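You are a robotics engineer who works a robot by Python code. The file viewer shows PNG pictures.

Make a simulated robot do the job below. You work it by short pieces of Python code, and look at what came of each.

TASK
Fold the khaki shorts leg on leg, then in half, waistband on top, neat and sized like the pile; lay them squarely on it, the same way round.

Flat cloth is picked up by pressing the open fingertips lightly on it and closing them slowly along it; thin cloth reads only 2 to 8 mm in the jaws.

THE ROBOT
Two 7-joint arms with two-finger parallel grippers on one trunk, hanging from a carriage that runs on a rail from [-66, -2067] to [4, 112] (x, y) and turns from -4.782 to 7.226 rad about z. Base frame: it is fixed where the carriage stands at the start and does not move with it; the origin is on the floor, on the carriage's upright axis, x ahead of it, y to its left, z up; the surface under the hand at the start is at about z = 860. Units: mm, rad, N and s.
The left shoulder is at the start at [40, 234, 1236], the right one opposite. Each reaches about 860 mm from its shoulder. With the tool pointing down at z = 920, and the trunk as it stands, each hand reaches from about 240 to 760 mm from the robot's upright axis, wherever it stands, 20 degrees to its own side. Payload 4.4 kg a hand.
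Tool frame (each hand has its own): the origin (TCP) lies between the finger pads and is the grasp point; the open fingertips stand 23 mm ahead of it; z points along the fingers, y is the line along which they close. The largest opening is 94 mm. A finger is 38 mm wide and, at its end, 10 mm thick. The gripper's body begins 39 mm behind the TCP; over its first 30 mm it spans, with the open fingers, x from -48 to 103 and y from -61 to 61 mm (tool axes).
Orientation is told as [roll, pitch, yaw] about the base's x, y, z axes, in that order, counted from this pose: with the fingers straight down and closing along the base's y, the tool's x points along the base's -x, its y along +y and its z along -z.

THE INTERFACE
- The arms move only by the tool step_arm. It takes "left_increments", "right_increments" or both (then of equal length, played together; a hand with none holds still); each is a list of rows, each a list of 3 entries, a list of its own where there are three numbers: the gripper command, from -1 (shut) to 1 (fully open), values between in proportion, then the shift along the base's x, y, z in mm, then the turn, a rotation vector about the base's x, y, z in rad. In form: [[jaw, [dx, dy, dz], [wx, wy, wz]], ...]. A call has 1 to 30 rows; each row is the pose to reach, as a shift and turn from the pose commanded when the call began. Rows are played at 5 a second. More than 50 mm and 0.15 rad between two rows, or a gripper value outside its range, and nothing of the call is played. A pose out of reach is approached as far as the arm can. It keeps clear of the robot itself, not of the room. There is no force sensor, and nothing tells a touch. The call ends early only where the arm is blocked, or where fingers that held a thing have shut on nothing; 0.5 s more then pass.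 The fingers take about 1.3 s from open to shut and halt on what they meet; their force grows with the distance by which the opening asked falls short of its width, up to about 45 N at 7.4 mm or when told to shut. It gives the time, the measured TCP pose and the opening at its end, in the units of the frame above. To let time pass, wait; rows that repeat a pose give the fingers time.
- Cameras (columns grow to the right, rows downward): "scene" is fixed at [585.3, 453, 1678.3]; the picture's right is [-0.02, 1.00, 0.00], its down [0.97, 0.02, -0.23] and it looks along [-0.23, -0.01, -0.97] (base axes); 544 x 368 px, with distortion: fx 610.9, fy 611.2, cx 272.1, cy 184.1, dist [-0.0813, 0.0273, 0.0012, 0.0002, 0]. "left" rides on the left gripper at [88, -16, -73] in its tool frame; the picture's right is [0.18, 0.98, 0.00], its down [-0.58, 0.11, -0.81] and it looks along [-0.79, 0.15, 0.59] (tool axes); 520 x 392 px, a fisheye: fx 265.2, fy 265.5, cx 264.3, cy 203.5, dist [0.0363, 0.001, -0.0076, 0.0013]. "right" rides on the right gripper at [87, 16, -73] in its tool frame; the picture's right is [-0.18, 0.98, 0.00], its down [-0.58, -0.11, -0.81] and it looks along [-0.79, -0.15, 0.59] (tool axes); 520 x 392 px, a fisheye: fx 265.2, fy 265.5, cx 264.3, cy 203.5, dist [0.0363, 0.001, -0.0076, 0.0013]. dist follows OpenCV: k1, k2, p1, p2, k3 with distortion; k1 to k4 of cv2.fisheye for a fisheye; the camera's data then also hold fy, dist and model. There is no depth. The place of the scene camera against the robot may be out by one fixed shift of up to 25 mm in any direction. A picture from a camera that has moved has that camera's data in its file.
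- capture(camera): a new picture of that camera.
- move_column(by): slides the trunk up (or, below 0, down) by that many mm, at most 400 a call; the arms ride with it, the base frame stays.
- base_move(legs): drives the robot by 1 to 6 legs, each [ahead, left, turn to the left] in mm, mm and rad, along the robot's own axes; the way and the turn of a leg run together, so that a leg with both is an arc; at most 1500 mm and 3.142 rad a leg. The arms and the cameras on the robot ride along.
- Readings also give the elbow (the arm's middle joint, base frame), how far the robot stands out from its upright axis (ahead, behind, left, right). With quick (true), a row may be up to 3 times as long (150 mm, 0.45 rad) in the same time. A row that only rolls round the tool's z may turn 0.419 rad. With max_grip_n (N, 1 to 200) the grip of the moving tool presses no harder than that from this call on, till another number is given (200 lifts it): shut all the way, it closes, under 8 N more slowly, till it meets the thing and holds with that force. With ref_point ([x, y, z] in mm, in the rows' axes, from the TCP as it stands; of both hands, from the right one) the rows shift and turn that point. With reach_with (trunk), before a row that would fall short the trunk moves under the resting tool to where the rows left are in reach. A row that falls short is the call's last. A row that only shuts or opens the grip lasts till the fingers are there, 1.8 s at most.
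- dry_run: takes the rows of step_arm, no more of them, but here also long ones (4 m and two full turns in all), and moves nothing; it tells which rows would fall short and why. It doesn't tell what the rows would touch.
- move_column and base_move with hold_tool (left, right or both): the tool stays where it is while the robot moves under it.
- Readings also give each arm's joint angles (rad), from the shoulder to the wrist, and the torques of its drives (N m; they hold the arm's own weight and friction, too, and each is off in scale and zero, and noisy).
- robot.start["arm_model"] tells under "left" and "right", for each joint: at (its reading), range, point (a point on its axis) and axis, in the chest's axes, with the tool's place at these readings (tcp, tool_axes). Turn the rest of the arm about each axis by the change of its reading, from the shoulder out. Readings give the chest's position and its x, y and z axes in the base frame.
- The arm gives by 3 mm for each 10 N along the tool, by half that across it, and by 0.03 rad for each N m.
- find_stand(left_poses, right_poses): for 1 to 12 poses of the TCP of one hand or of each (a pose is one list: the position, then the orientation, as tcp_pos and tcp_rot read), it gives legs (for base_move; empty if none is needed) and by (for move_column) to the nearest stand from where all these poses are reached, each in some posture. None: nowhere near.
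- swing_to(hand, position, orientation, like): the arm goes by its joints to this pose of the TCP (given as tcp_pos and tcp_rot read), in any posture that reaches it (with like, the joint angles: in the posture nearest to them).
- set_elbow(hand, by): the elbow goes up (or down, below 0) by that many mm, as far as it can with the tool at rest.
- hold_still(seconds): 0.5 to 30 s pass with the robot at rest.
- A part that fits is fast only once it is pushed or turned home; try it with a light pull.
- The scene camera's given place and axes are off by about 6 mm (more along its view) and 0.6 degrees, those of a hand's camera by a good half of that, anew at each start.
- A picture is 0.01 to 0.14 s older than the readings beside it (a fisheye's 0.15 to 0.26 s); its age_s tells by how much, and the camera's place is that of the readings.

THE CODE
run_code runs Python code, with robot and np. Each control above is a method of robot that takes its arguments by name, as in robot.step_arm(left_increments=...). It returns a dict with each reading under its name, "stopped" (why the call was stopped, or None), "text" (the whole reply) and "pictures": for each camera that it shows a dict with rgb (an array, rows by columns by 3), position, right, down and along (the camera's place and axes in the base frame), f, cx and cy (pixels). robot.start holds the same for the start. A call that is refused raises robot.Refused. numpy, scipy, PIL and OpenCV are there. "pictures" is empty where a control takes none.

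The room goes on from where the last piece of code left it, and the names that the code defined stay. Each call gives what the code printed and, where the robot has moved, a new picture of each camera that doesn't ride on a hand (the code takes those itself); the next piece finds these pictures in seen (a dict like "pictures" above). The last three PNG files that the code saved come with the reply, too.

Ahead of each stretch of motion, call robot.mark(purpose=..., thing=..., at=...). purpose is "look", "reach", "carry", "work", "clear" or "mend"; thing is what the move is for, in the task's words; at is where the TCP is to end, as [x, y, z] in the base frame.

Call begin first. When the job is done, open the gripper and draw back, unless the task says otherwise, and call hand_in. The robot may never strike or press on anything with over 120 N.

Request:
begin()

```text
The code runs in /workdir/runs/start0.
time: 0.0
left_tcp_pos: [309.2, 431.3, 1065.8]
left_tcp_rot: [0.0, 0.002, 0.0]
left_width: 93.9
left_joint angles: [-0.541, 1.395, 0.611, 2.34, 1.504, -1.721, 0.668]
left_joint torques: [5.67, 11.95, 5.25, 1.37, -0.03, 0.05, -0.26]
left_elbow: [37.0, 606.0, 1181.0]
right_tcp_pos: [470.2, 83.7, 1104.6]
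right_tcp_rot: [0.002, 0.004, 0.0]
right_width: 93.9
right_joint angles: [1.543, 0.089, -1.452, 1.588, 1.55, -1.688, 1.497]
right_joint torques: [23.91, 0.74, 11.96, 1.05, 0.21, 0.06, -0.23]
right_elbow: [416.0, -237.0, 1229.0]
trunk travel left (down, up): [-373.0, 397.0]
robot x, y, heading: [-1.2, -0.1, -0.004]
stands out: [520.0, 90.0, 680.0, 300.0]
chest position: [0.0, -0.0, 1235.9]
chest axes: [[1.0, 0.0, 0.0], [0.0, 1.0, 0.0], [0.0, 0.0, 1.0]]
at 0 s; pictures: scene
```

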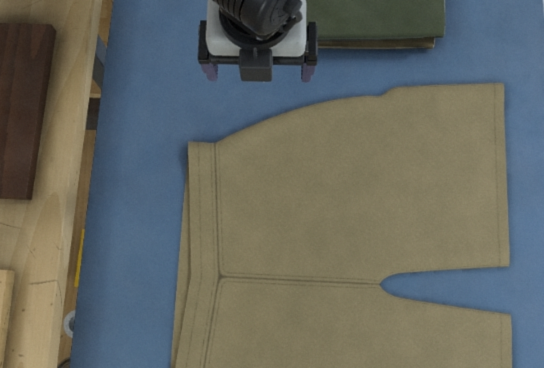

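```python
import numpy as np, cv2, json
from PIL import Image
print(robot.start.keys())
print(robot.start['text'])
print(robot.start['arm_model'])
def save(p,name,s=2):
    im=Image.fromarray(p['rgb']); im=im.resize((im.width*s,im.height*s),Image.LANCZOS); im.save(name)
P0={}
for c in ['scene','left','right']:
    r=robot.capture(camera=c)
    p=r['pictures'][c]; P0[c]=p
    print(c,{k:v for k,v in p.items() if k!='rgb'})
    save(p,c+'.png')
```

```text
dict_keys(['stopped', 'text', 'time', 'left_tcp_pos', 'left_tcp_rot', 'left_width', 'left_joint angles', 'left_joint torques', 'left_elbow', 'right_tcp_pos', 'right_tcp_rot', 'right_width', 'right_joint angles', 'right_joint torques', 'right_elbow', 'trunk travel left (down, up)', 'robot x, y, heading', 'stands out', 'chest position', 'chest axes', 'pictures', 'arm_model'])
time: 0.0
left_tcp_pos: [309.2, 431.3, 1065.8]
left_tcp_rot: [0.0, 0.002, 0.0]
left_width: 93.9
left_joint angles: [-0.541, 1.395, 0.611, 2.34, 1.504, -1.721, 0.668]
left_joint torques: [5.67, 11.95, 5.25, 1.37, -0.03, 0.05, -0.26]
left_elbow: [37.0, 606.0, 1181.0]
right_tcp_pos: [470.2, 83.7, 1104.6]
right_tcp_rot: [0.002, 0.004, 0.0]
right_width: 93.9
right_joint angles: [1.543, 0.089, -1.452, 1.588, 1.55, -1.688, 1.497]
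right_joint torques: [23.91, 0.74, 11.96, 1.05, 0.21, 0.06, -0.23]
right_elbow: [416.0, -237.0, 1229.0]
trunk travel left (down, up): [-373.0, 397.0]
robot x, y, heading: [-1.2, -0.1, -0.004]
stands out: [520.0, 90.0, 680.0, 300.0]
chest position: [0.0, -0.0, 1235.9]
chest axes: [[1.0, 0.0, 0.0], [0.0, 1.0, 0.0], [0.0, 0.0, 1.0]]
{'left': {'at': [-0.5414, 1.39365, 0.61052, 2.33996, 1.5043, -1.72159, 0.66811], 'range': [[-1.15192, 2.96706], [-0.40143, 2.56563], [-2.56563, 2.56563], [0.03491, 2.51327], [-2.86234, 2.86234], [-2.00713, 2.00713], [-3.00197, 3.00197]], 'point': [[40.0, 161.4, 0.0], [40.0, 234.4, 0.0], [29.8, 344.9, -16.9], [37.0, 606.1, -54.6], [137.5, 566.7, -41.1], [309.4, 431.2, -8.1], [309.3, 431.3, -63.1]], 'axis': [[0.0, -1.0, 0.0], [0.857, 0.0, -0.5154], [0.0908, -0.9844, 0.151], [0.0757, -0.1444, -0.9866], [-0.7766, 0.612, -0.1491], [-0.619, -0.7854, 0.0001], [0.001, -0.0006, 1.0]], 'slides': [False, False, False, False, False, False, False], 'tcp': [309.2, 431.3, -170.1], 'tool_axes': [[-1.0, -0.0007, 0.001], [-0.0007, 1.0, 0.0006], [-0.001, 0.0006, -1.0]]}, 'right': {'at': [1.54305, 0.08901, -1.45142, 1.58877, 1.54915, -1.68704, 1.49679], 'range': [[-1.15192, 2.96706], [-0.40143, 2.56563], [-2.56563, 2.56563], [0.03491, 2.51327], [-2.86234, 2.86234], [-2.00713, 2.00713], [-3.00197, 3.00197]], 'point': [[40.0, -161.4, 0.0], [40.0, -234.3, 0.0], [151.9, -244.3, -3.1], [415.7, -236.7, -6.7], [454.6, -135.7, 4.8], [470.8, 83.5, 30.7], [470.6, 83.5, -24.3]], 'axis': [[0.0, -1.0, 0.0], [-0.0277, 0.0, -0.9996], [0.9957, -0.0888, -0.0276], [0.0169, -0.1187, 0.9928], [0.0735, 0.9904, 0.1171], [0.9973, -0.0735, -0.004], [-0.0039, 0.0015, -1.0]], 'slides': [False, False, False, False, False, False, False], 'tcp': [470.2, 83.7, -131.3], 'tool_axes': [[-1.0, -0.0004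, 0.0039], [-0.0004, 1.0, 0.0015], [-0.0039, 0.0015, -1.0]]}}
scene {'position': array([ 585.3,  453. , 1678.3]), 'right': array([-0.0222,  0.9998,  0.    ]), 'down': array([ 0.974 ,  0.0216, -0.2255]), 'along': array([-0.2255, -0.005 , -0.9742]), 'f': 610.9, 'cx': 272.1, 'cy': 184.1, 'fy': 611.2, 'dist': array([-0.0813,  0.0273,  0.0012,  0.0002,  0.    ]), 'model': 'radial', 'age_s': 0.109}
left {'position': array([ 222. ,  413.6, 1138.6]), 'right': array([-1.845e-01,  9.829e-01, -6.000e-04]), 'down': array([0.583 , 0.1099, 0.805 ]), 'along': array([ 0.7912,  0.1482, -0.5933]), 'f': 265.2, 'cx': 264.3, 'cy': 203.5, 'fy': 265.5, 'dist': array([ 0.0363,  0.001 , -0.0076,  0.0013]), 'model': 'fisheye', 'age_s': 0.208}
right {'position': array([ 383.3,  100.6, 1177.6]), 'right': array([ 0.184 ,  0.983 , -0.0011]), 'down': array([ 0.5855, -0.1087,  0.8034]), 'along': array([ 0.7896, -0.1484, -0.5955]), 'f': 265.2, 'cx': 264.3, 'cy': 203.5, 'fy': 265.5, 'dist': array([ 0.0363,  0.001 , -0.0076,  0.0013]), 'model': 'fisheye', 'age_s': 0.22}
at 0 s; pictures: scene.png, left.png, right.png
```

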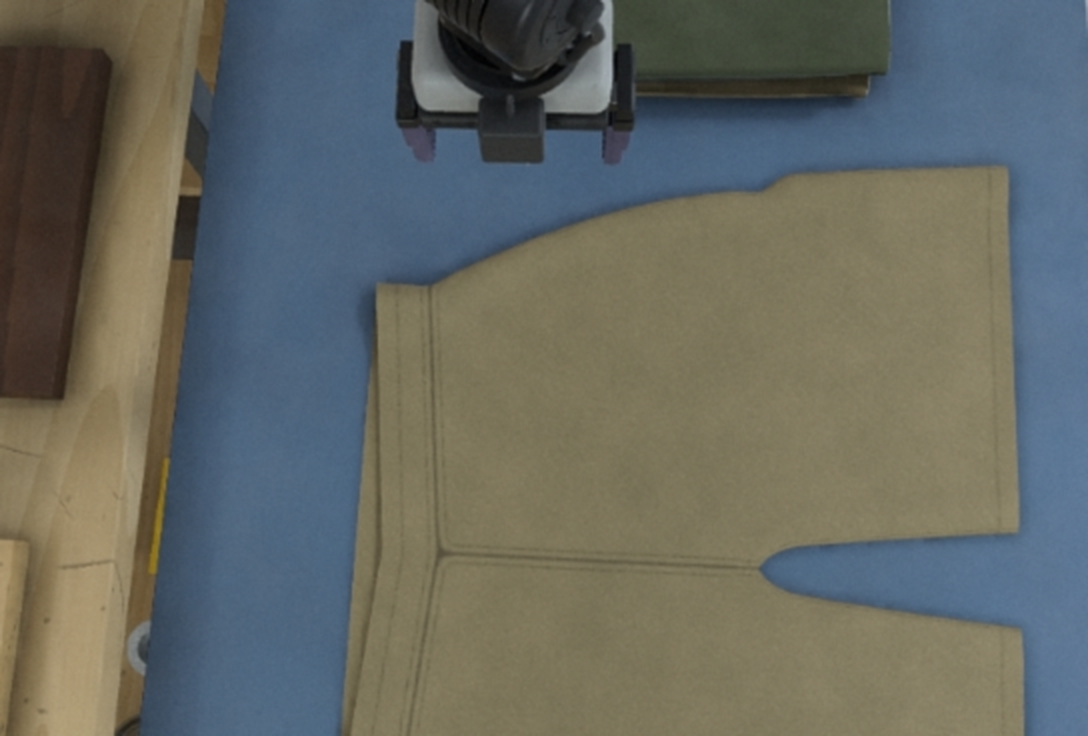

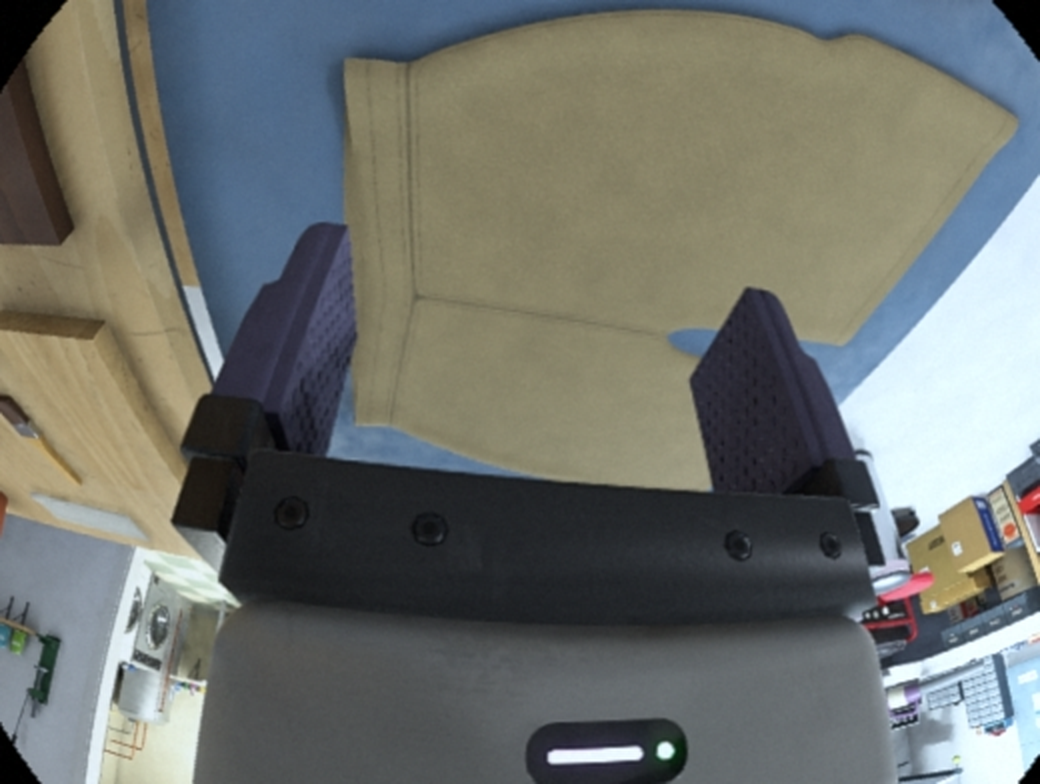

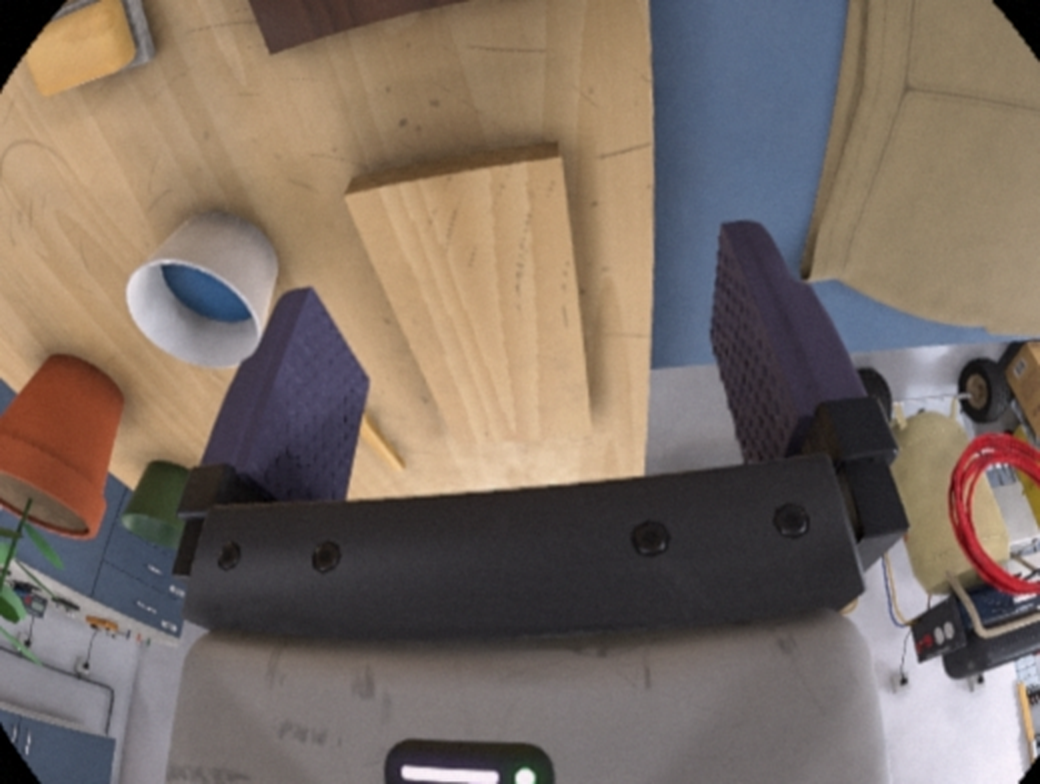

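```python
def Rm(p): return np.stack([p['right'],p['down'],p['along']])
def proj(p,X):
    X=np.asarray(X,float); sh=X.shape[:-1]; X=X.reshape(-1,3)
    C=(X-p['position'])@Rm(p).T
    d=p['dist']
    if p['model']=='fisheye':
        r=np.hypot(C[:,0],C[:,1]); th=np.arctan2(r,C[:,2])
        td=th*(1+d[0]*th**2+d[1]*th**4+d[2]*th**6+d[3]*th**8)
        s=td/np.maximum(r,1e-9); x=C[:,0]*s; y=C[:,1]*s
        x[th>1.45]=-99
    else:
        a=C[:,0]/C[:,2]; b=C[:,1]/C[:,2]; r2=a*a+b*b
        k=1+d[0]*r2+d[1]*r2**2+d[4]*r2**3
        x=a*k+2*d[2]*a*b+d[3]*(r2+2*a*a); y=b*k+d[2]*(r2+2*b*b)+2*d[3]*a*b
    return np.stack([x*p['f']+p['cx'],y*p['fy']+p['cy']],-1).reshape(*sh,2)
def ray(p,uv):
    K=np.array([[p['f'],0,p['cx']],[0,p['fy'],p['cy']],[0,0,1.]])
    uv=np.asarray(uv,float).reshape(-1,1,2)
    if p['model']=='fisheye':
        x=(uv[:,0,0]-p['cx'])/p['f']; y=(uv[:,0,1]-p['cy'])/p['fy']; td=np.hypot(x,y); th=td.copy(); d=p['dist']
        for i in range(30): th=td/(1+d[0]*th**2+d[1]*th**4+d[2]*th**6+d[3]*th**8)
        v=np.stack([x/td*np.sin(th),y/td*np.sin(th),np.cos(th)],-1)
    else:
        n=cv2.undistortPoints(uv,K,np.array(p['dist']))[:,0]
        v=np.c_[n,np.ones(len(n))]
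    v=v@Rm(p); return v/np.linalg.norm(v,axis=1,keepdims=True)
def onz(p,uv,z):
    v=ray(p,uv); t=(z-p['position'][2])/v[:,2]; return p['position']+v*t[:,None]
def tri(ps,uvs):
    A=np.zeros((3,3)); b=np.zeros(3); L=[]
    for p,uv in zip(ps,uvs):
        v=ray(p,uv)[0]; M=np.eye(3)-np.outer(v,v); A+=M; b+=M@p['position']; L.append((M,p['position']))
    X=np.linalg.solve(A,b); return X,[float(np.linalg.norm(M@(X-o))) for M,o in L]
def ortho(p,z,name=None,xr=(0,950),yr=(100,950),s=1.1,grid=50):
    xs=np.arange(xr[0],xr[1],1/s); ys=np.arange(yr[0],yr[1],1/s)
    Y,X=np.meshgrid(ys,xs); uv=proj(p,np.stack([X,Y,np.full_like(X,z)],-1)).astype(np.float32)
    im=cv2.remap(p['rgb'],uv[...,0],uv[...,1],cv2.INTER_CUBIC)
    if grid:
        ov=im.copy()
        for x in range(int(np.ceil(xr[0]/grid))*grid,xr[1],grid):
            r=int(round((x-xr[0])*s)); cv2.line(ov,(0,r),(im.shape[1],r),(255,255,255),1)
        for y in range(int(np.ceil(yr[0]/grid))*grid,yr[1],grid):
            c=int(round((y-yr[0])*s)); cv2.line(ov,(c,0),(c,im.shape[0]),(255,255,255),1)
        im=cv2.addWeighted(im,0.8,ov,0.2,0)
        for x in range(int(np.ceil(xr[0]/grid))*grid,xr[1],grid):
            cv2.putText(im,str(x),(2,int((x-xr[0])*s)-2),0,0.4,(255,255,0),1)
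        for y in range(int(np.ceil(yr[0]/grid))*grid,yr[1],grid):
            cv2.putText(im,str(y),(int((y-yr[0])*s)+2,12),0,0.4,(255,255,0),1)
    if name: Image.fromarray(im).save(name)
    return im
S,L,R=P0['scene'],P0['left'],P0['right']
for nm,a,b in [('waist near',(377,284),(345,59)),('band near',(431,286),(408,63)),('center',(441,553),(418,297)),('crotch',(760,568),(668,339)),('hem near out',(1007,167),(1018,121)),('hem near in',(1019,532),(848,345))]:
    print(nm,tri([S,L],[np.array(a)/2-.25,np.array(b)/2-.25]))
print(tri([S,R],[np.array((441,553))/2-.25,np.array((907,90))/2-.25]))
print(tri([L,R],[np.array((418,297))/2-.25,np.array((907,90))/2-.25]))
print(tri([L,R],[np.array((357,424))/2-.25,np.array((805,277))/2-.25]))
for c in P0: ortho(P0[c],860,'o_'+c+'.png')
```

```text
waist near (array([326.6023862 , 324.38709372, 823.72510021]), [0.20804241028462453, 0.20804241028463252])
band near (array([326.80662284, 362.9222693 , 822.37152762]), [1.1516312640002133, 1.151631264000307])
center (array([519.84566898, 377.91438929, 815.89187731]), [0.8571490141691884, 0.8571490141692235])
crotch (array([526.77537443, 599.53289671, 816.92598543]), [3.0867308528367436, 3.0867308528367823])
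hem near out (array([224.69315566, 794.94861763, 814.78195531]), [5.8705929239908405, 5.870592923991038])
hem near in (array([497.36711158, 789.7542932 , 810.45258281]), [1.1681144374102026, 1.1681144374101764])
(array([524.44412996, 374.22677463, 801.12829209]), [6.564085137444041, 6.564085137444157])
(array([532.92795165, 374.31193053, 798.88307994]), [2.1812520947233227, 2.1812520947233547])
(array([723.84337871, 308.82314612, 806.78607566]), [4.830176756671631, 4.8301767566716])
at 0 s; pictures: o_scene.png, o_left.png, o_right.png
```

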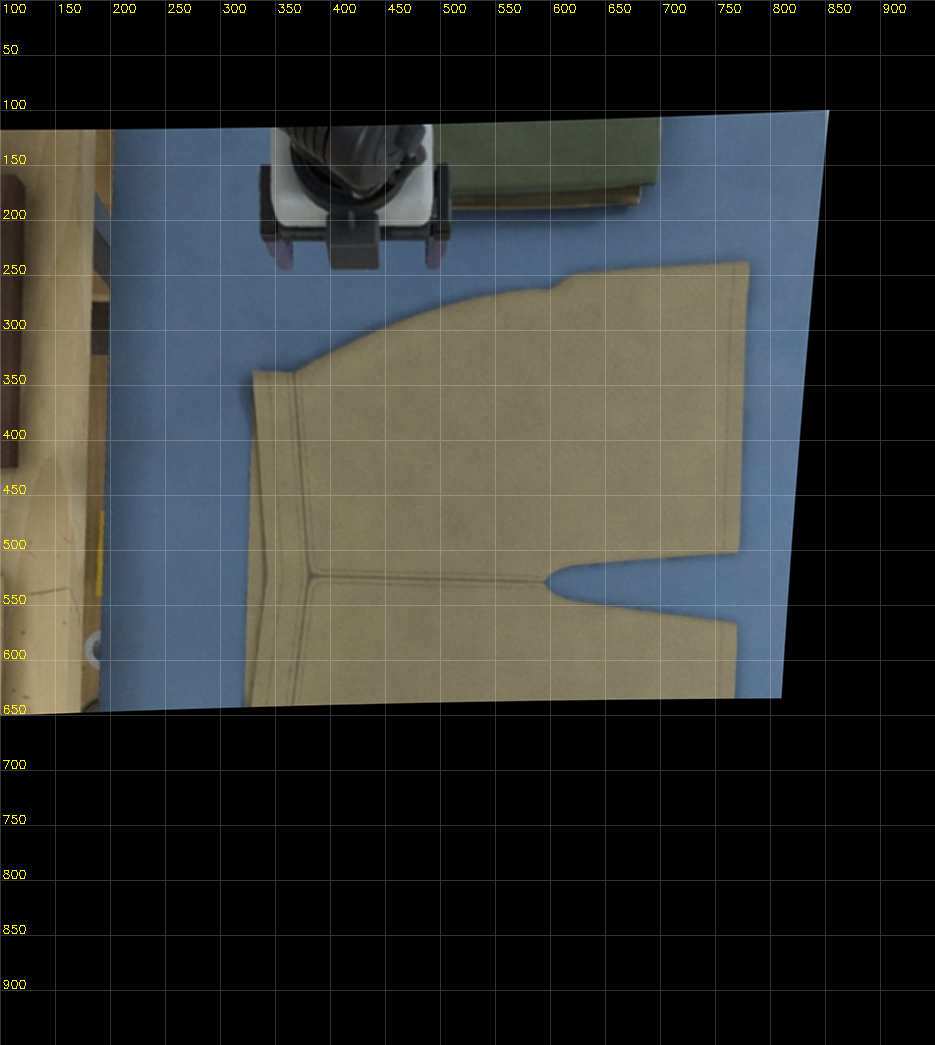

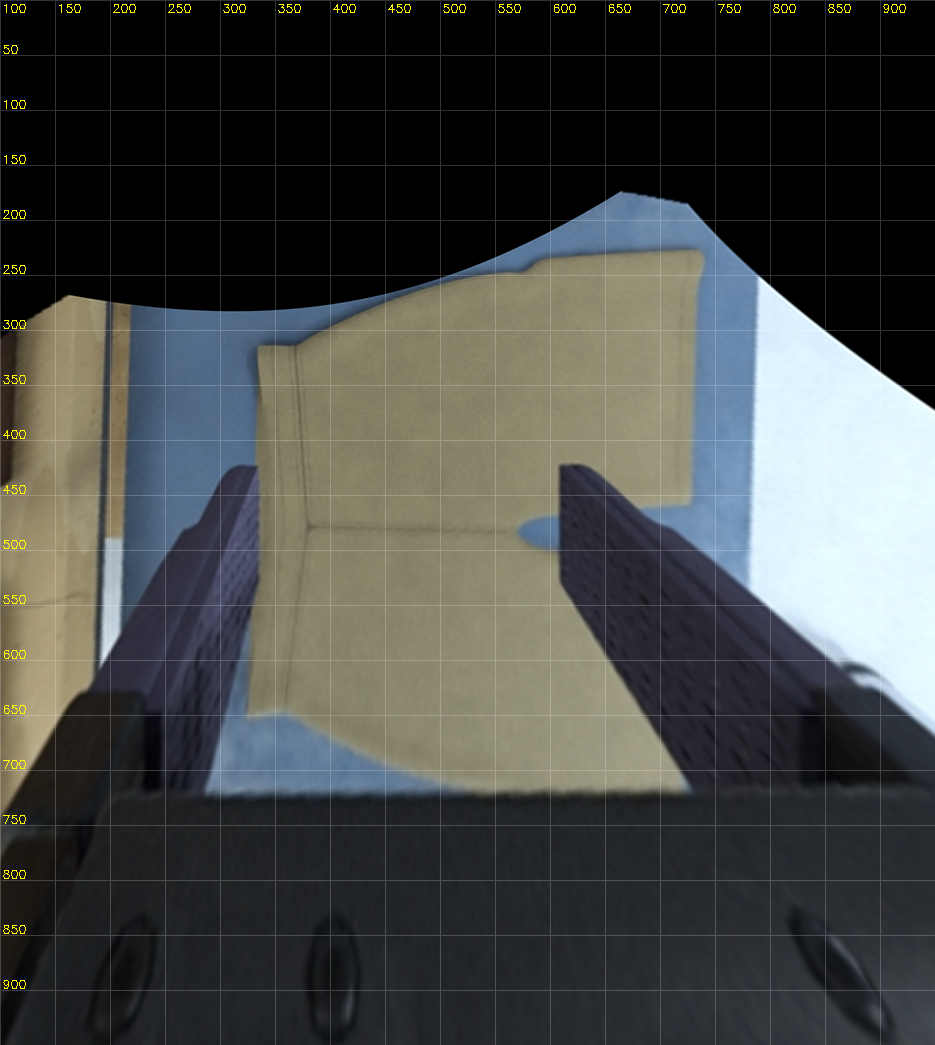

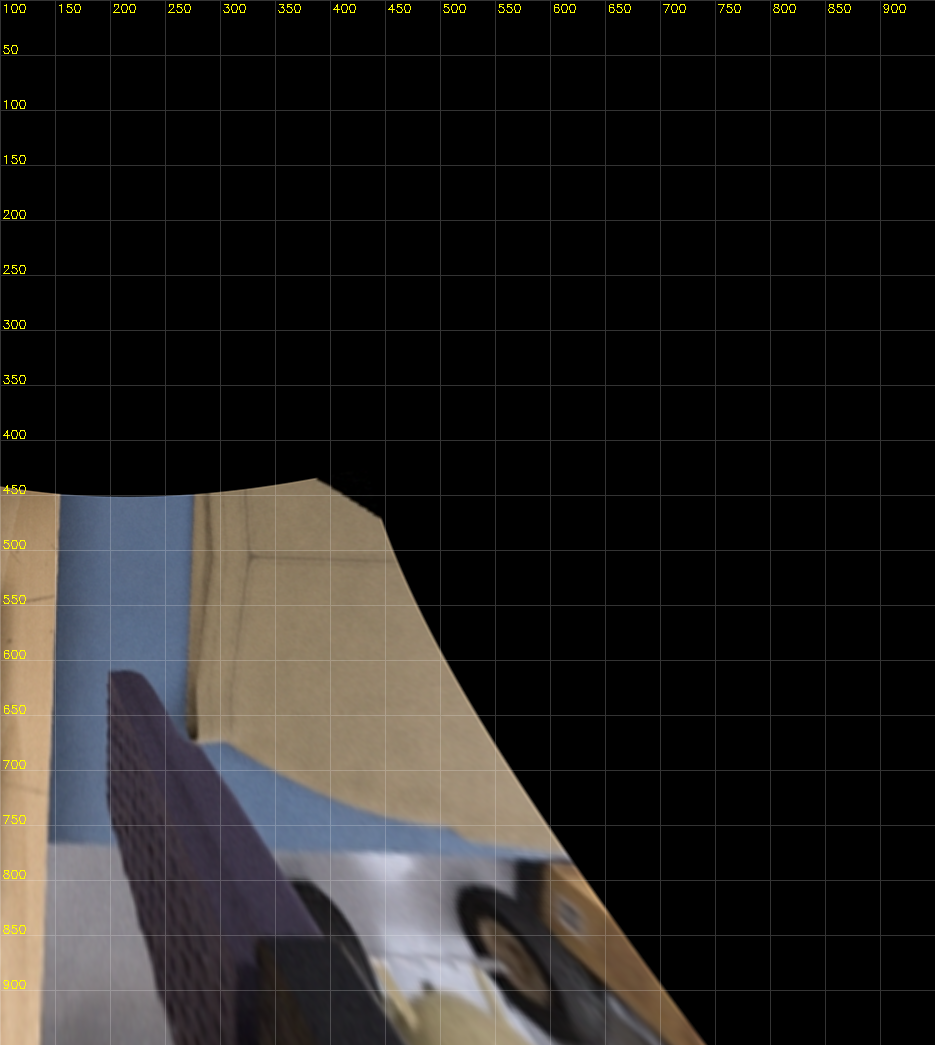

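```python
a=ortho(L,802,None,xr=(100,950),yr=(150,950),s=0.9); b=ortho(R,802,None,xr=(100,950),yr=(150,950),s=0.9)
Image.fromarray(np.hstack([a,b])).save('o_lr.png')
ortho(S,815,'o_scene.png',xr=(50,700),yr=(100,900),s=1.4)
im=Image.fromarray(S['rgb'][0:70,290:470]).resize((180*7,70*7),Image.BICUBIC)
arr=np.clip((np.asarray(im)/255.)**0.7*300,0,255).astype(np.uint8); Image.fromarray(arr).save('z.png')
```

```text
at 0 s; pictures: o_lr.png, o_scene.png, z.png
```

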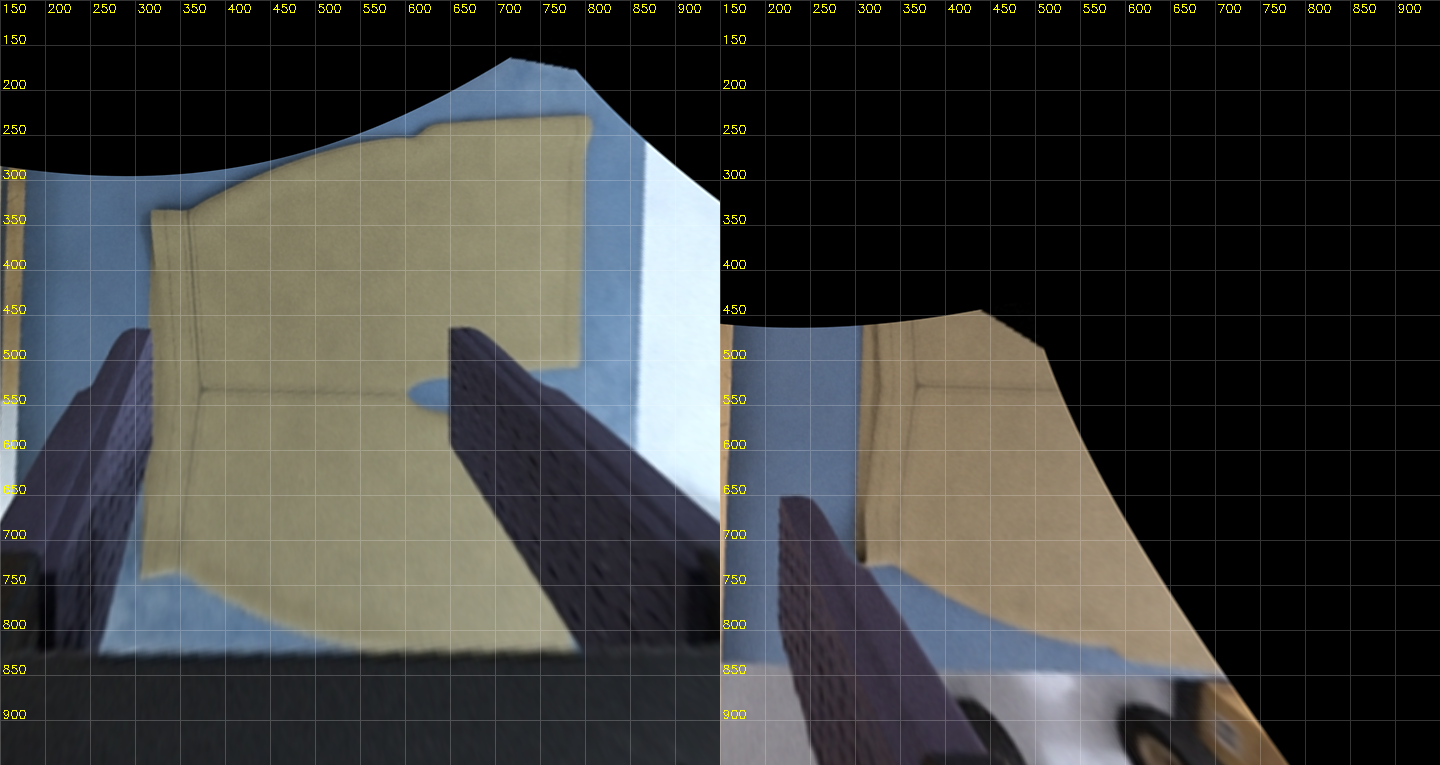

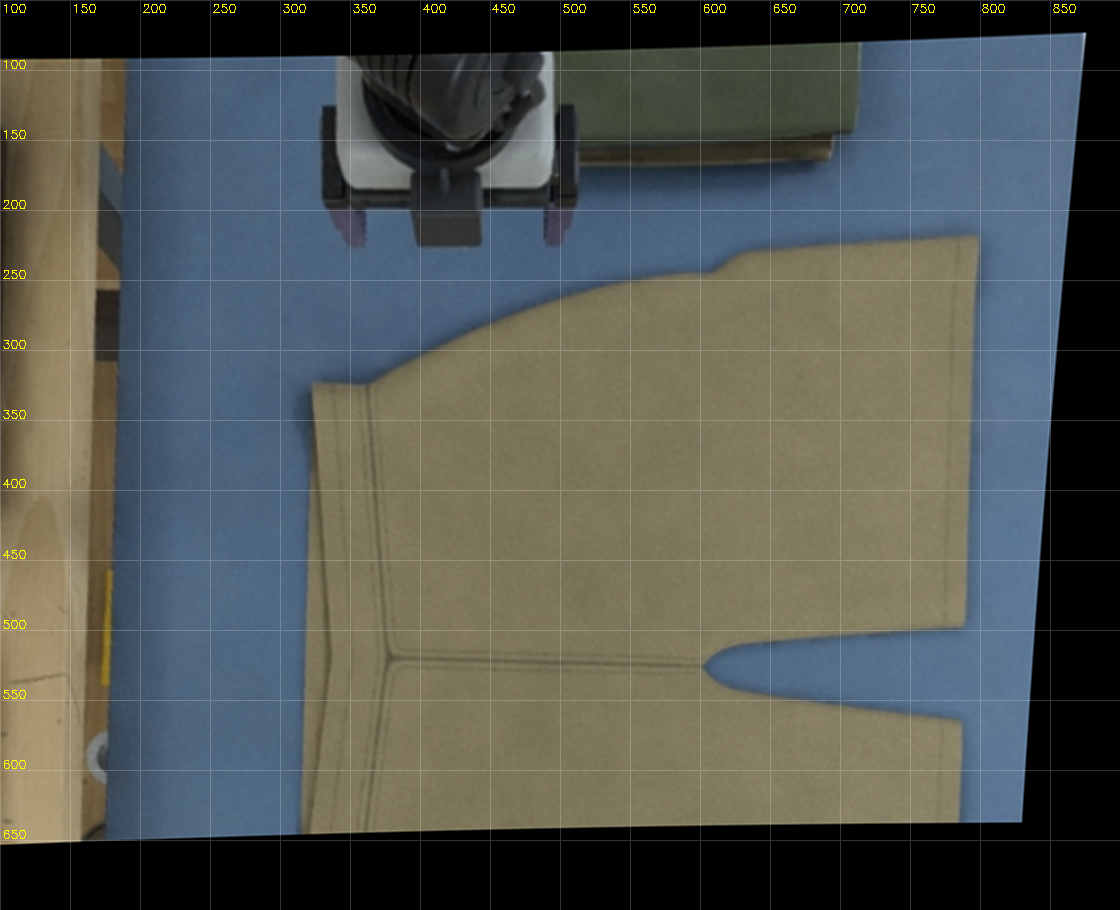

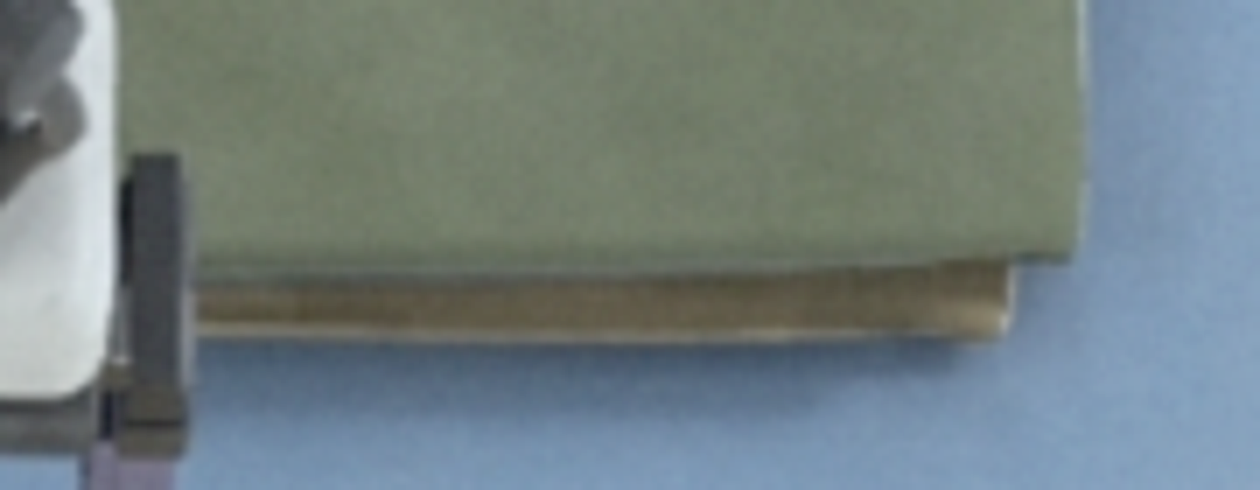

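```python
from scipy.spatial.transform import Rotation as Rot, Slerp
from scipy.optimize import least_squares
AM=robot.start['arm_model']
R0=np.diag([-1.,1,-1])
def rpy2R(r): return Rot.from_euler('xyz',r).as_matrix()
def fk(hand,q):
    m=AM[hand]; Rr=np.eye(3); t=np.zeros(3); pts=[]
    for i in range(7):
        a=np.array(m['axis'][i]); a/=np.linalg.norm(a); p=np.array(m['point'][i])
        pts.append(Rr@p+t)
        Ri=Rot.from_rotvec(a*(q[i]-m['at'][i])).as_matrix()
        t=t+Rr@(p-Ri@p); Rr=Rr@Ri
    return Rr@np.array(m['tcp'])+t, Rr@np.array(m['tool_axes']).T, np.array(pts)
def Rz(a): return Rot.from_euler('z',a).as_matrix()
def Ry(a): return Rot.from_euler('y',a).as_matrix()
def Rx(a): return Rot.from_euler('x',a).as_matrix()
def ik(hand,pos,Rb,chest,h,q0):
    m=AM[hand]; lo,hi=np.array(m['range']).T
    p=Rz(-h)@(np.array(pos,float)-chest); Rt=Rz(-h)@Rb@R0; q0=np.clip(q0,lo+.06,hi-.06)
    def f(q):
        a,b,_=fk(hand,q); return np.r_[a-p,300*Rot.from_matrix(b@Rt.T).as_rotvec(),1.0*(q-q0)]
    s=least_squares(f,q0,bounds=(lo+.05,hi-.05)); e=f(s.x)
    return s.x,np.linalg.norm(e[:3]),np.linalg.norm(e[3:6])/300,Rz(h)@fk(hand,s.x)[2][3]+chest
def campose(hand,pos,Rb):
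    ref=P0[hand]; p0=np.array(robot.start[hand+'_tcp_pos']); Rb0=rpy2R(robot.start[hand+'_tcp_rot']); D=Rb@Rb0.T
    p=dict(ref); p['position']=np.array(pos)+D@(ref['position']-p0)
    for k in ['right','down','along']: p[k]=D@ref[k]
    return p
ims=[]
for pos,yaw,pit in [((200,470,1100),2.0,0),((150,520,1120),2.0,0.0),((230,560,1110),2.2,0),((130,500,1130),1.8,0.2)]:
    Rb=Rz(yaw)@Ry(pit); p=campose('left',pos,Rb); im=L['rgb'].copy()
    box=np.array([[170,450,850],[170,705,850],[-140,705,850],[-140,450,850],[170,450,850]],float)
    pts=np.concatenate([np.linspace(box[i],box[i+1],10) for i in range(4)])
    cv2.polylines(im,[proj(p,pts).astype(np.int32)],True,(255,0,0),2); ims.append(im)
    print(ik('left',pos,Rb,np.array([0,0,1236.]),0,np.array(AM['left']['at'])+[0,0,0,0,0,0,1.8]))
Image.fromarray(np.vstack([np.hstack(ims[:2]),np.hstack(ims[2:])])).save('z.png')
for h in ['left','right']:
    pts=np.array(AM[h]['point']); print(np.linalg.norm(pts[3]-pts[1]),np.linalg.norm(pts[5]-pts[3]), max(np.linalg.norm(fk(h,np.r_[AM[h]['at'][:3],e,AM[h]['at'][4:]])[2][5]-pts[1]) for e in np.arange(0.04,1,.02)))
```

```text
(array([-0.95710557,  1.0673219 ,  1.2841554 ,  2.46327   ,  1.60912872,
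       -1.95713   ,  2.44137943]), np.float64(7.434484338931553), np.float64(0.013306011304420549), array([ -81.12435603,  576.80942056, 1139.88688175]))
(array([-1.10192   ,  0.8908301 ,  1.51101729,  2.42263563,  1.61107156,
       -1.95713   ,  2.1893882 ]), np.float64(9.93743444480638), np.float64(0.03575796970145497), array([-147.5144851 ,  545.15638455, 1138.93104385]))
(array([-0.9763805 ,  1.10435144,  1.32465756,  2.19029356,  1.52692442,
       -1.95713   ,  2.37736723]), np.float64(0.0068255128250989516), np.float64(9.282529151709658e-06), array([ -72.79985833,  582.43997735, 1150.57446095]))
(array([-1.10192   ,  0.82600441,  1.59129354,  2.41383533,  1.84087995,
       -1.95713   ,  1.99885822]), np.float64(5.654656899805093), np.float64(0.01842548975349942), array([-166.17546947,  530.86097536, 1132.28728979]))
375.7007452747466 327.03825464309216 702.738927447292
375.76740145999895 327.0516931617997 702.8189687173798
at 0 s; pictures: z.png
```

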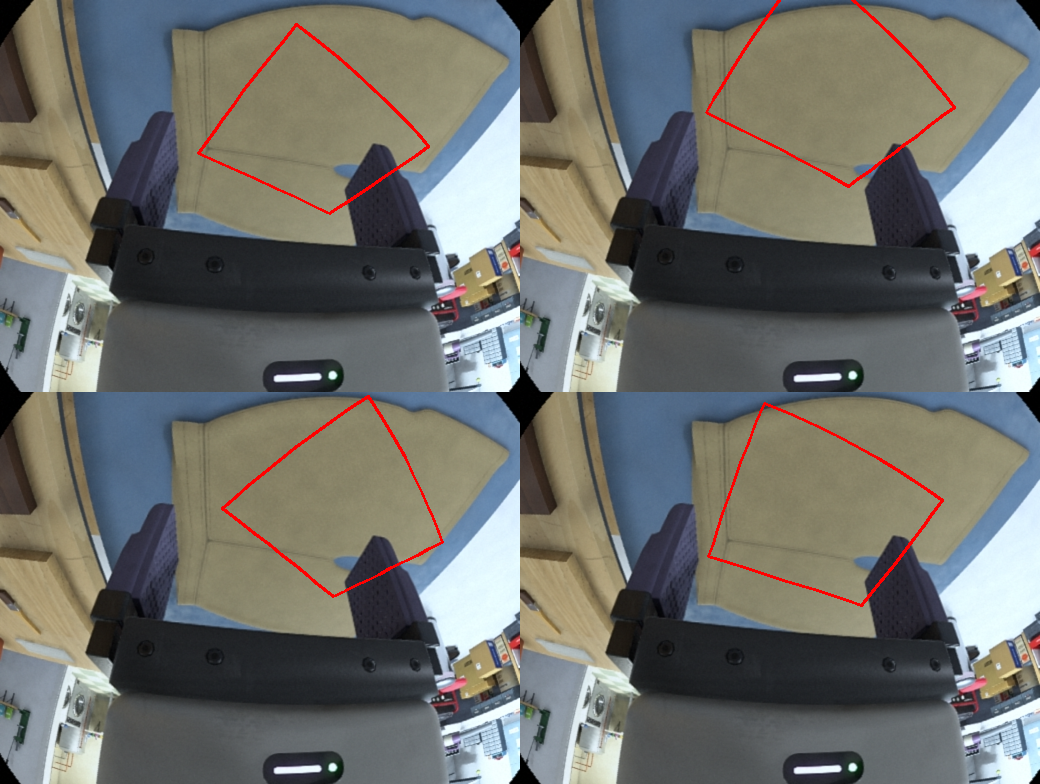

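```python
cur={h:dict(p=np.array(robot.start[h+'_tcp_pos'],float),R=rpy2R(robot.start[h+'_tcp_rot']),j=1.0) for h in ['left','right']}
last=robot.start
def brief(r):
    print('t',r['time'],'stopped',r['stopped'])
    for h in ['left','right']:
        print(h,r[h+'_tcp_pos'],r[h+'_tcp_rot'],'w',r[h+'_width'],'elb',r[h+'_elbow'],'\n   q',r[h+'_joint angles'],'tq',r[h+'_joint torques'])
    print('base',r['robot x, y, heading'],'chest',r['chest position'])
def sync(r,hands=('left','right')):
    for h in hands:
        cur[h]['p']=np.array(r[h+'_tcp_pos'],float); cur[h]['R']=rpy2R(r[h+'_tcp_rot'])
def mkrows(h,poses):
    return [[float(j),(np.array(p)-cur[h]['p']).round(2).tolist(),Rot.from_matrix(Rb@cur[h]['R'].T).as_rotvec().round(4).tolist()] for j,p,Rb in poses]
def ease(n,k=0.6):
    t=np.arange(1,n+1)/n; return (1-k)*t+k*(0.5-0.5*np.cos(np.pi*t))
def seg(a,b,n,k=0.6):
    sl=Slerp([0,1],Rot.from_matrix([a[2],b[2]]))
    return [(a[0]+(b[0]-a[0])*s,np.array(a[1],float)+(np.array(b[1],float)-np.array(a[1],float))*s,sl(min(s,1)).as_matrix()) for s in ease(n,k)]
def now(h): return (cur[h]['j'],cur[h]['p'].copy(),cur[h]['R'].copy())
def go(left=None,right=None,dry=False,show=True,**kw):
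    global last
    args={}
    if left: args['left_increments']=mkrows('left',left)
    if right: args['right_increments']=mkrows('right',right)
    if dry:
        r=robot.dry_run(**args); print(r['text']); return r
    r=robot.step_arm(**args,**kw); last=r
    for h,ps in (('left',left),('right',right)):
        if ps:
            cur[h]=dict(j=ps[-1][0],p=np.array(ps[-1][1],float),R=ps[-1][2])
    if r['stopped']: print('STOPPED',r['text'])
    elif show: brief(r)
    return r
def cap(c): return robot.capture(camera=c)['pictures'][c]
tgt=(1.0,np.array([225,540,1085.]),Rz(2.0))
path=seg(now('left'),tgt,17,0.3)
r=go(left=path,dry=True)
```

```text
every row is in reach
at 0 s; pictures: scene
```

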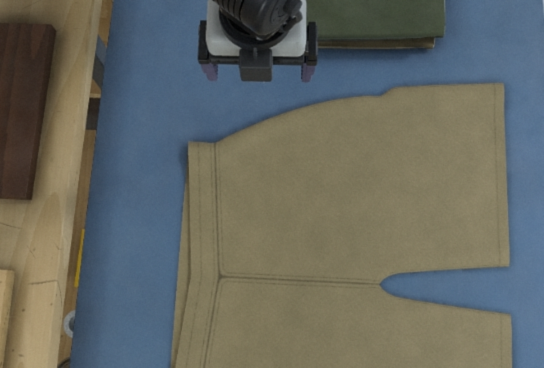

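```python
robot.mark(purpose='look',thing='the pile',at=[225,540,1085])
r=go(left=path)
L1=cap('left'); S1=cap('scene'); save(L1,'left.png')
ortho(L1,845,'o_left.png',xr=(-350,400),yr=(200,950),s=1.3)
```

```text
t 3.9 stopped None
left [225.2, 540.3, 1085.4] [-0.003, 0.0, 2.0] w 93.9 elb [-73.0, 572.0, 1116.0] 
   q [-0.824, 1.038, 1.171, 2.262, 1.454, -1.997, 2.21] tq [0.99, 10.7, 5.04, 1.95, 0.07, -0.04, -0.25]
right [470.2, 83.7, 1104.6] [0.002, 0.004, 0.0] w 93.9 elb [416.0, -237.0, 1230.0] 
   q [1.543, 0.089, -1.452, 1.588, 1.548, -1.686, 1.497] tq [24.09, -0.85, 12.12, 0.94, 0.21, -0.01, -0.27]
base [-1.2, -0.1, -0.004] chest [0.0, -0.0, 1236.6]
at 4 s; pictures: scene, left.png, o_left.png
```

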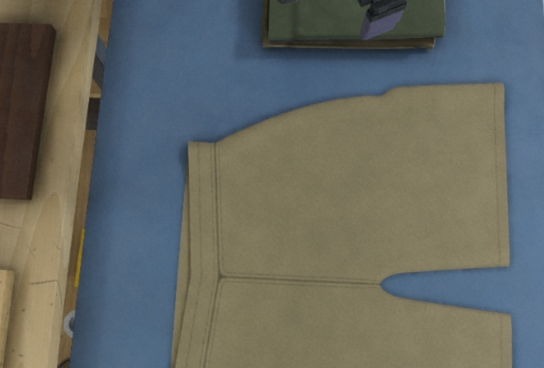

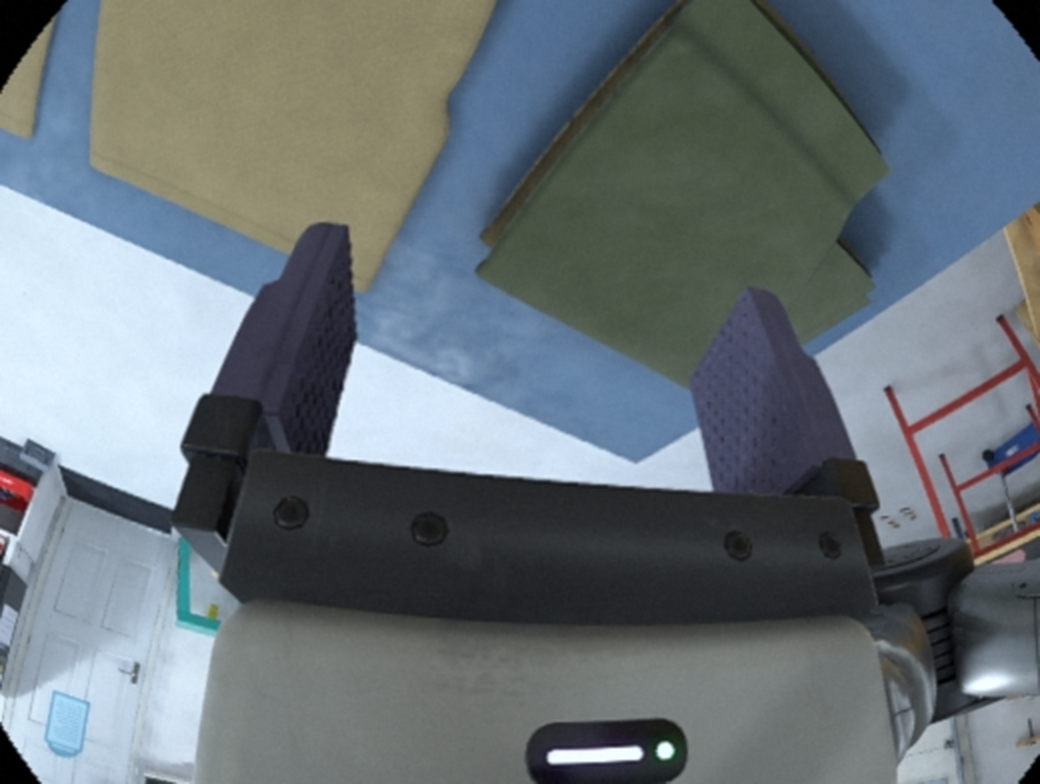

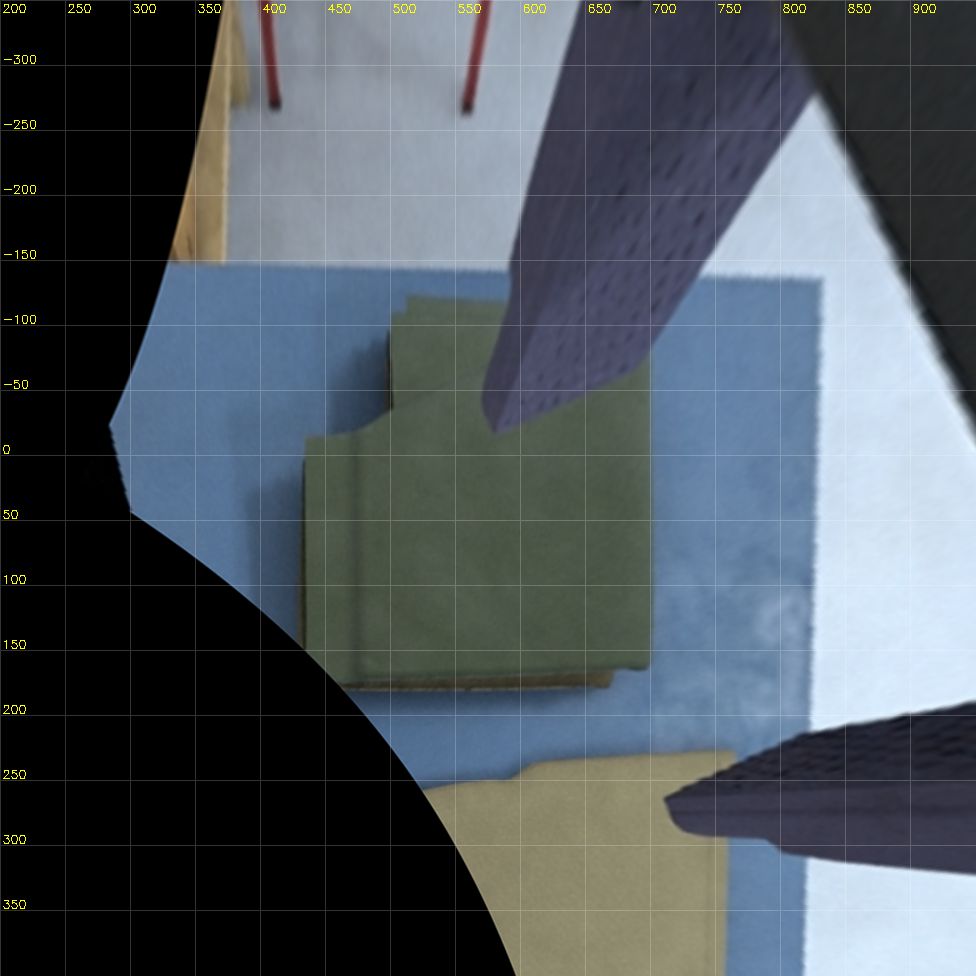

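```python
def crops(p,pts,half=20,s=6,gam=0.8):
    out=[]
    for (u,v) in pts:
        M=np.array([[1/s,0,u-half],[0,1/s,v-half]],np.float32)
        im=cv2.warpAffine(p['rgb'],M,(2*half*s,2*half*s),flags=cv2.INTER_CUBIC|cv2.WARP_INVERSE_MAP)
        im=(255*(im/255.)**gam).astype(np.uint8).copy()
        cv2.drawMarker(im,(half*s,half*s),(255,0,0),cv2.MARKER_CROSS,10,1); out.append(im)
    return np.hstack(out)
h2=lambda a:np.array(a)/2-.25
obs={'hem_in':{'S':(1019,532),'L':(848,345),'L1':(90,165)},
 'hem_in_far':{'S':(1022,630),'L1':(33,137)},
 'notch':{'S':(765,190),'L':(828,41),'L1':(447,100)},
 'center':{'S':(441,553),'L':(418,297),'R':(907,90)},
 'crotch':{'S':(760,568),'L':(668,339)},
 'wnear':{'S':(377,284),'L':(345,59)},
 'bnear':{'S':(431,286),'L':(408,63)},
 'green_c':{'S':(887,73),'L1':(475,271)},
 'brown_c':{'S':(868,95),'L1':(479,237)},
}
cams={'S':S1,'L':L,'R':R,'L1':L1}
rows=[crops(cams[c],[h2(o[c]) if c in o else (-100,-100) for o in obs.values()],half=12,s=6) for c in cams]
Image.fromarray(np.vstack(rows)).save('z.png')
for k,o in obs.items():
    print(k,[np.round(x,1) for x in tri([cams[c] for c in o],[h2(o[c]) for c in o])])
    oo=[c for c in o if c!='S']
    if len(oo)>1: print('    hands only',[np.round(x,1) for x in tri([cams[c] for c in oo],[h2(o[c]) for c in oo])])
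im=Image.fromarray((255*(L1['rgb'][0:215,220:470]/255.)**0.65).astype(np.uint8)).resize((1250,1075),Image.BICUBIC); im.save('z2.png')
```

```text
hem_in [array([497.2, 789.9, 809.1]), array([1.5, 1.4, 1.4])]
    hands only [array([489.4, 777.8, 820.1]), array([0.4, 0.4])]
hem_in_far [array([566.3, 790.1, 803.3]), array([1.7, 1.7])]
notch [array([247.1, 606.2, 815.7]), array([5.9, 4.4, 3.2])]
    hands only [array([248.4, 595.7, 831.1]), array([1.5, 1.5])]
center [array([525.3, 374.4, 805.4]), array([7.1, 3.5, 6.8])]
    hands only [array([532.9, 374.3, 798.9]), array([2.2, 2.2])]
crotch [array([526.8, 599.5, 816.9]), array([3.1, 3.1])]
wnear [array([326.6, 324.4, 823.7]), array([0.2, 0.2])]
bnear [array([326.8, 362.9, 822.4]), array([1.2, 1.2])]
green_c [array([160.8, 700. , 843. ]), array([2.7, 2.7])]
brown_c [array([163.8, 693.3, 810. ]), array([3.5, 3.5])]
at 4 s; pictures: z.png, z2.png
```

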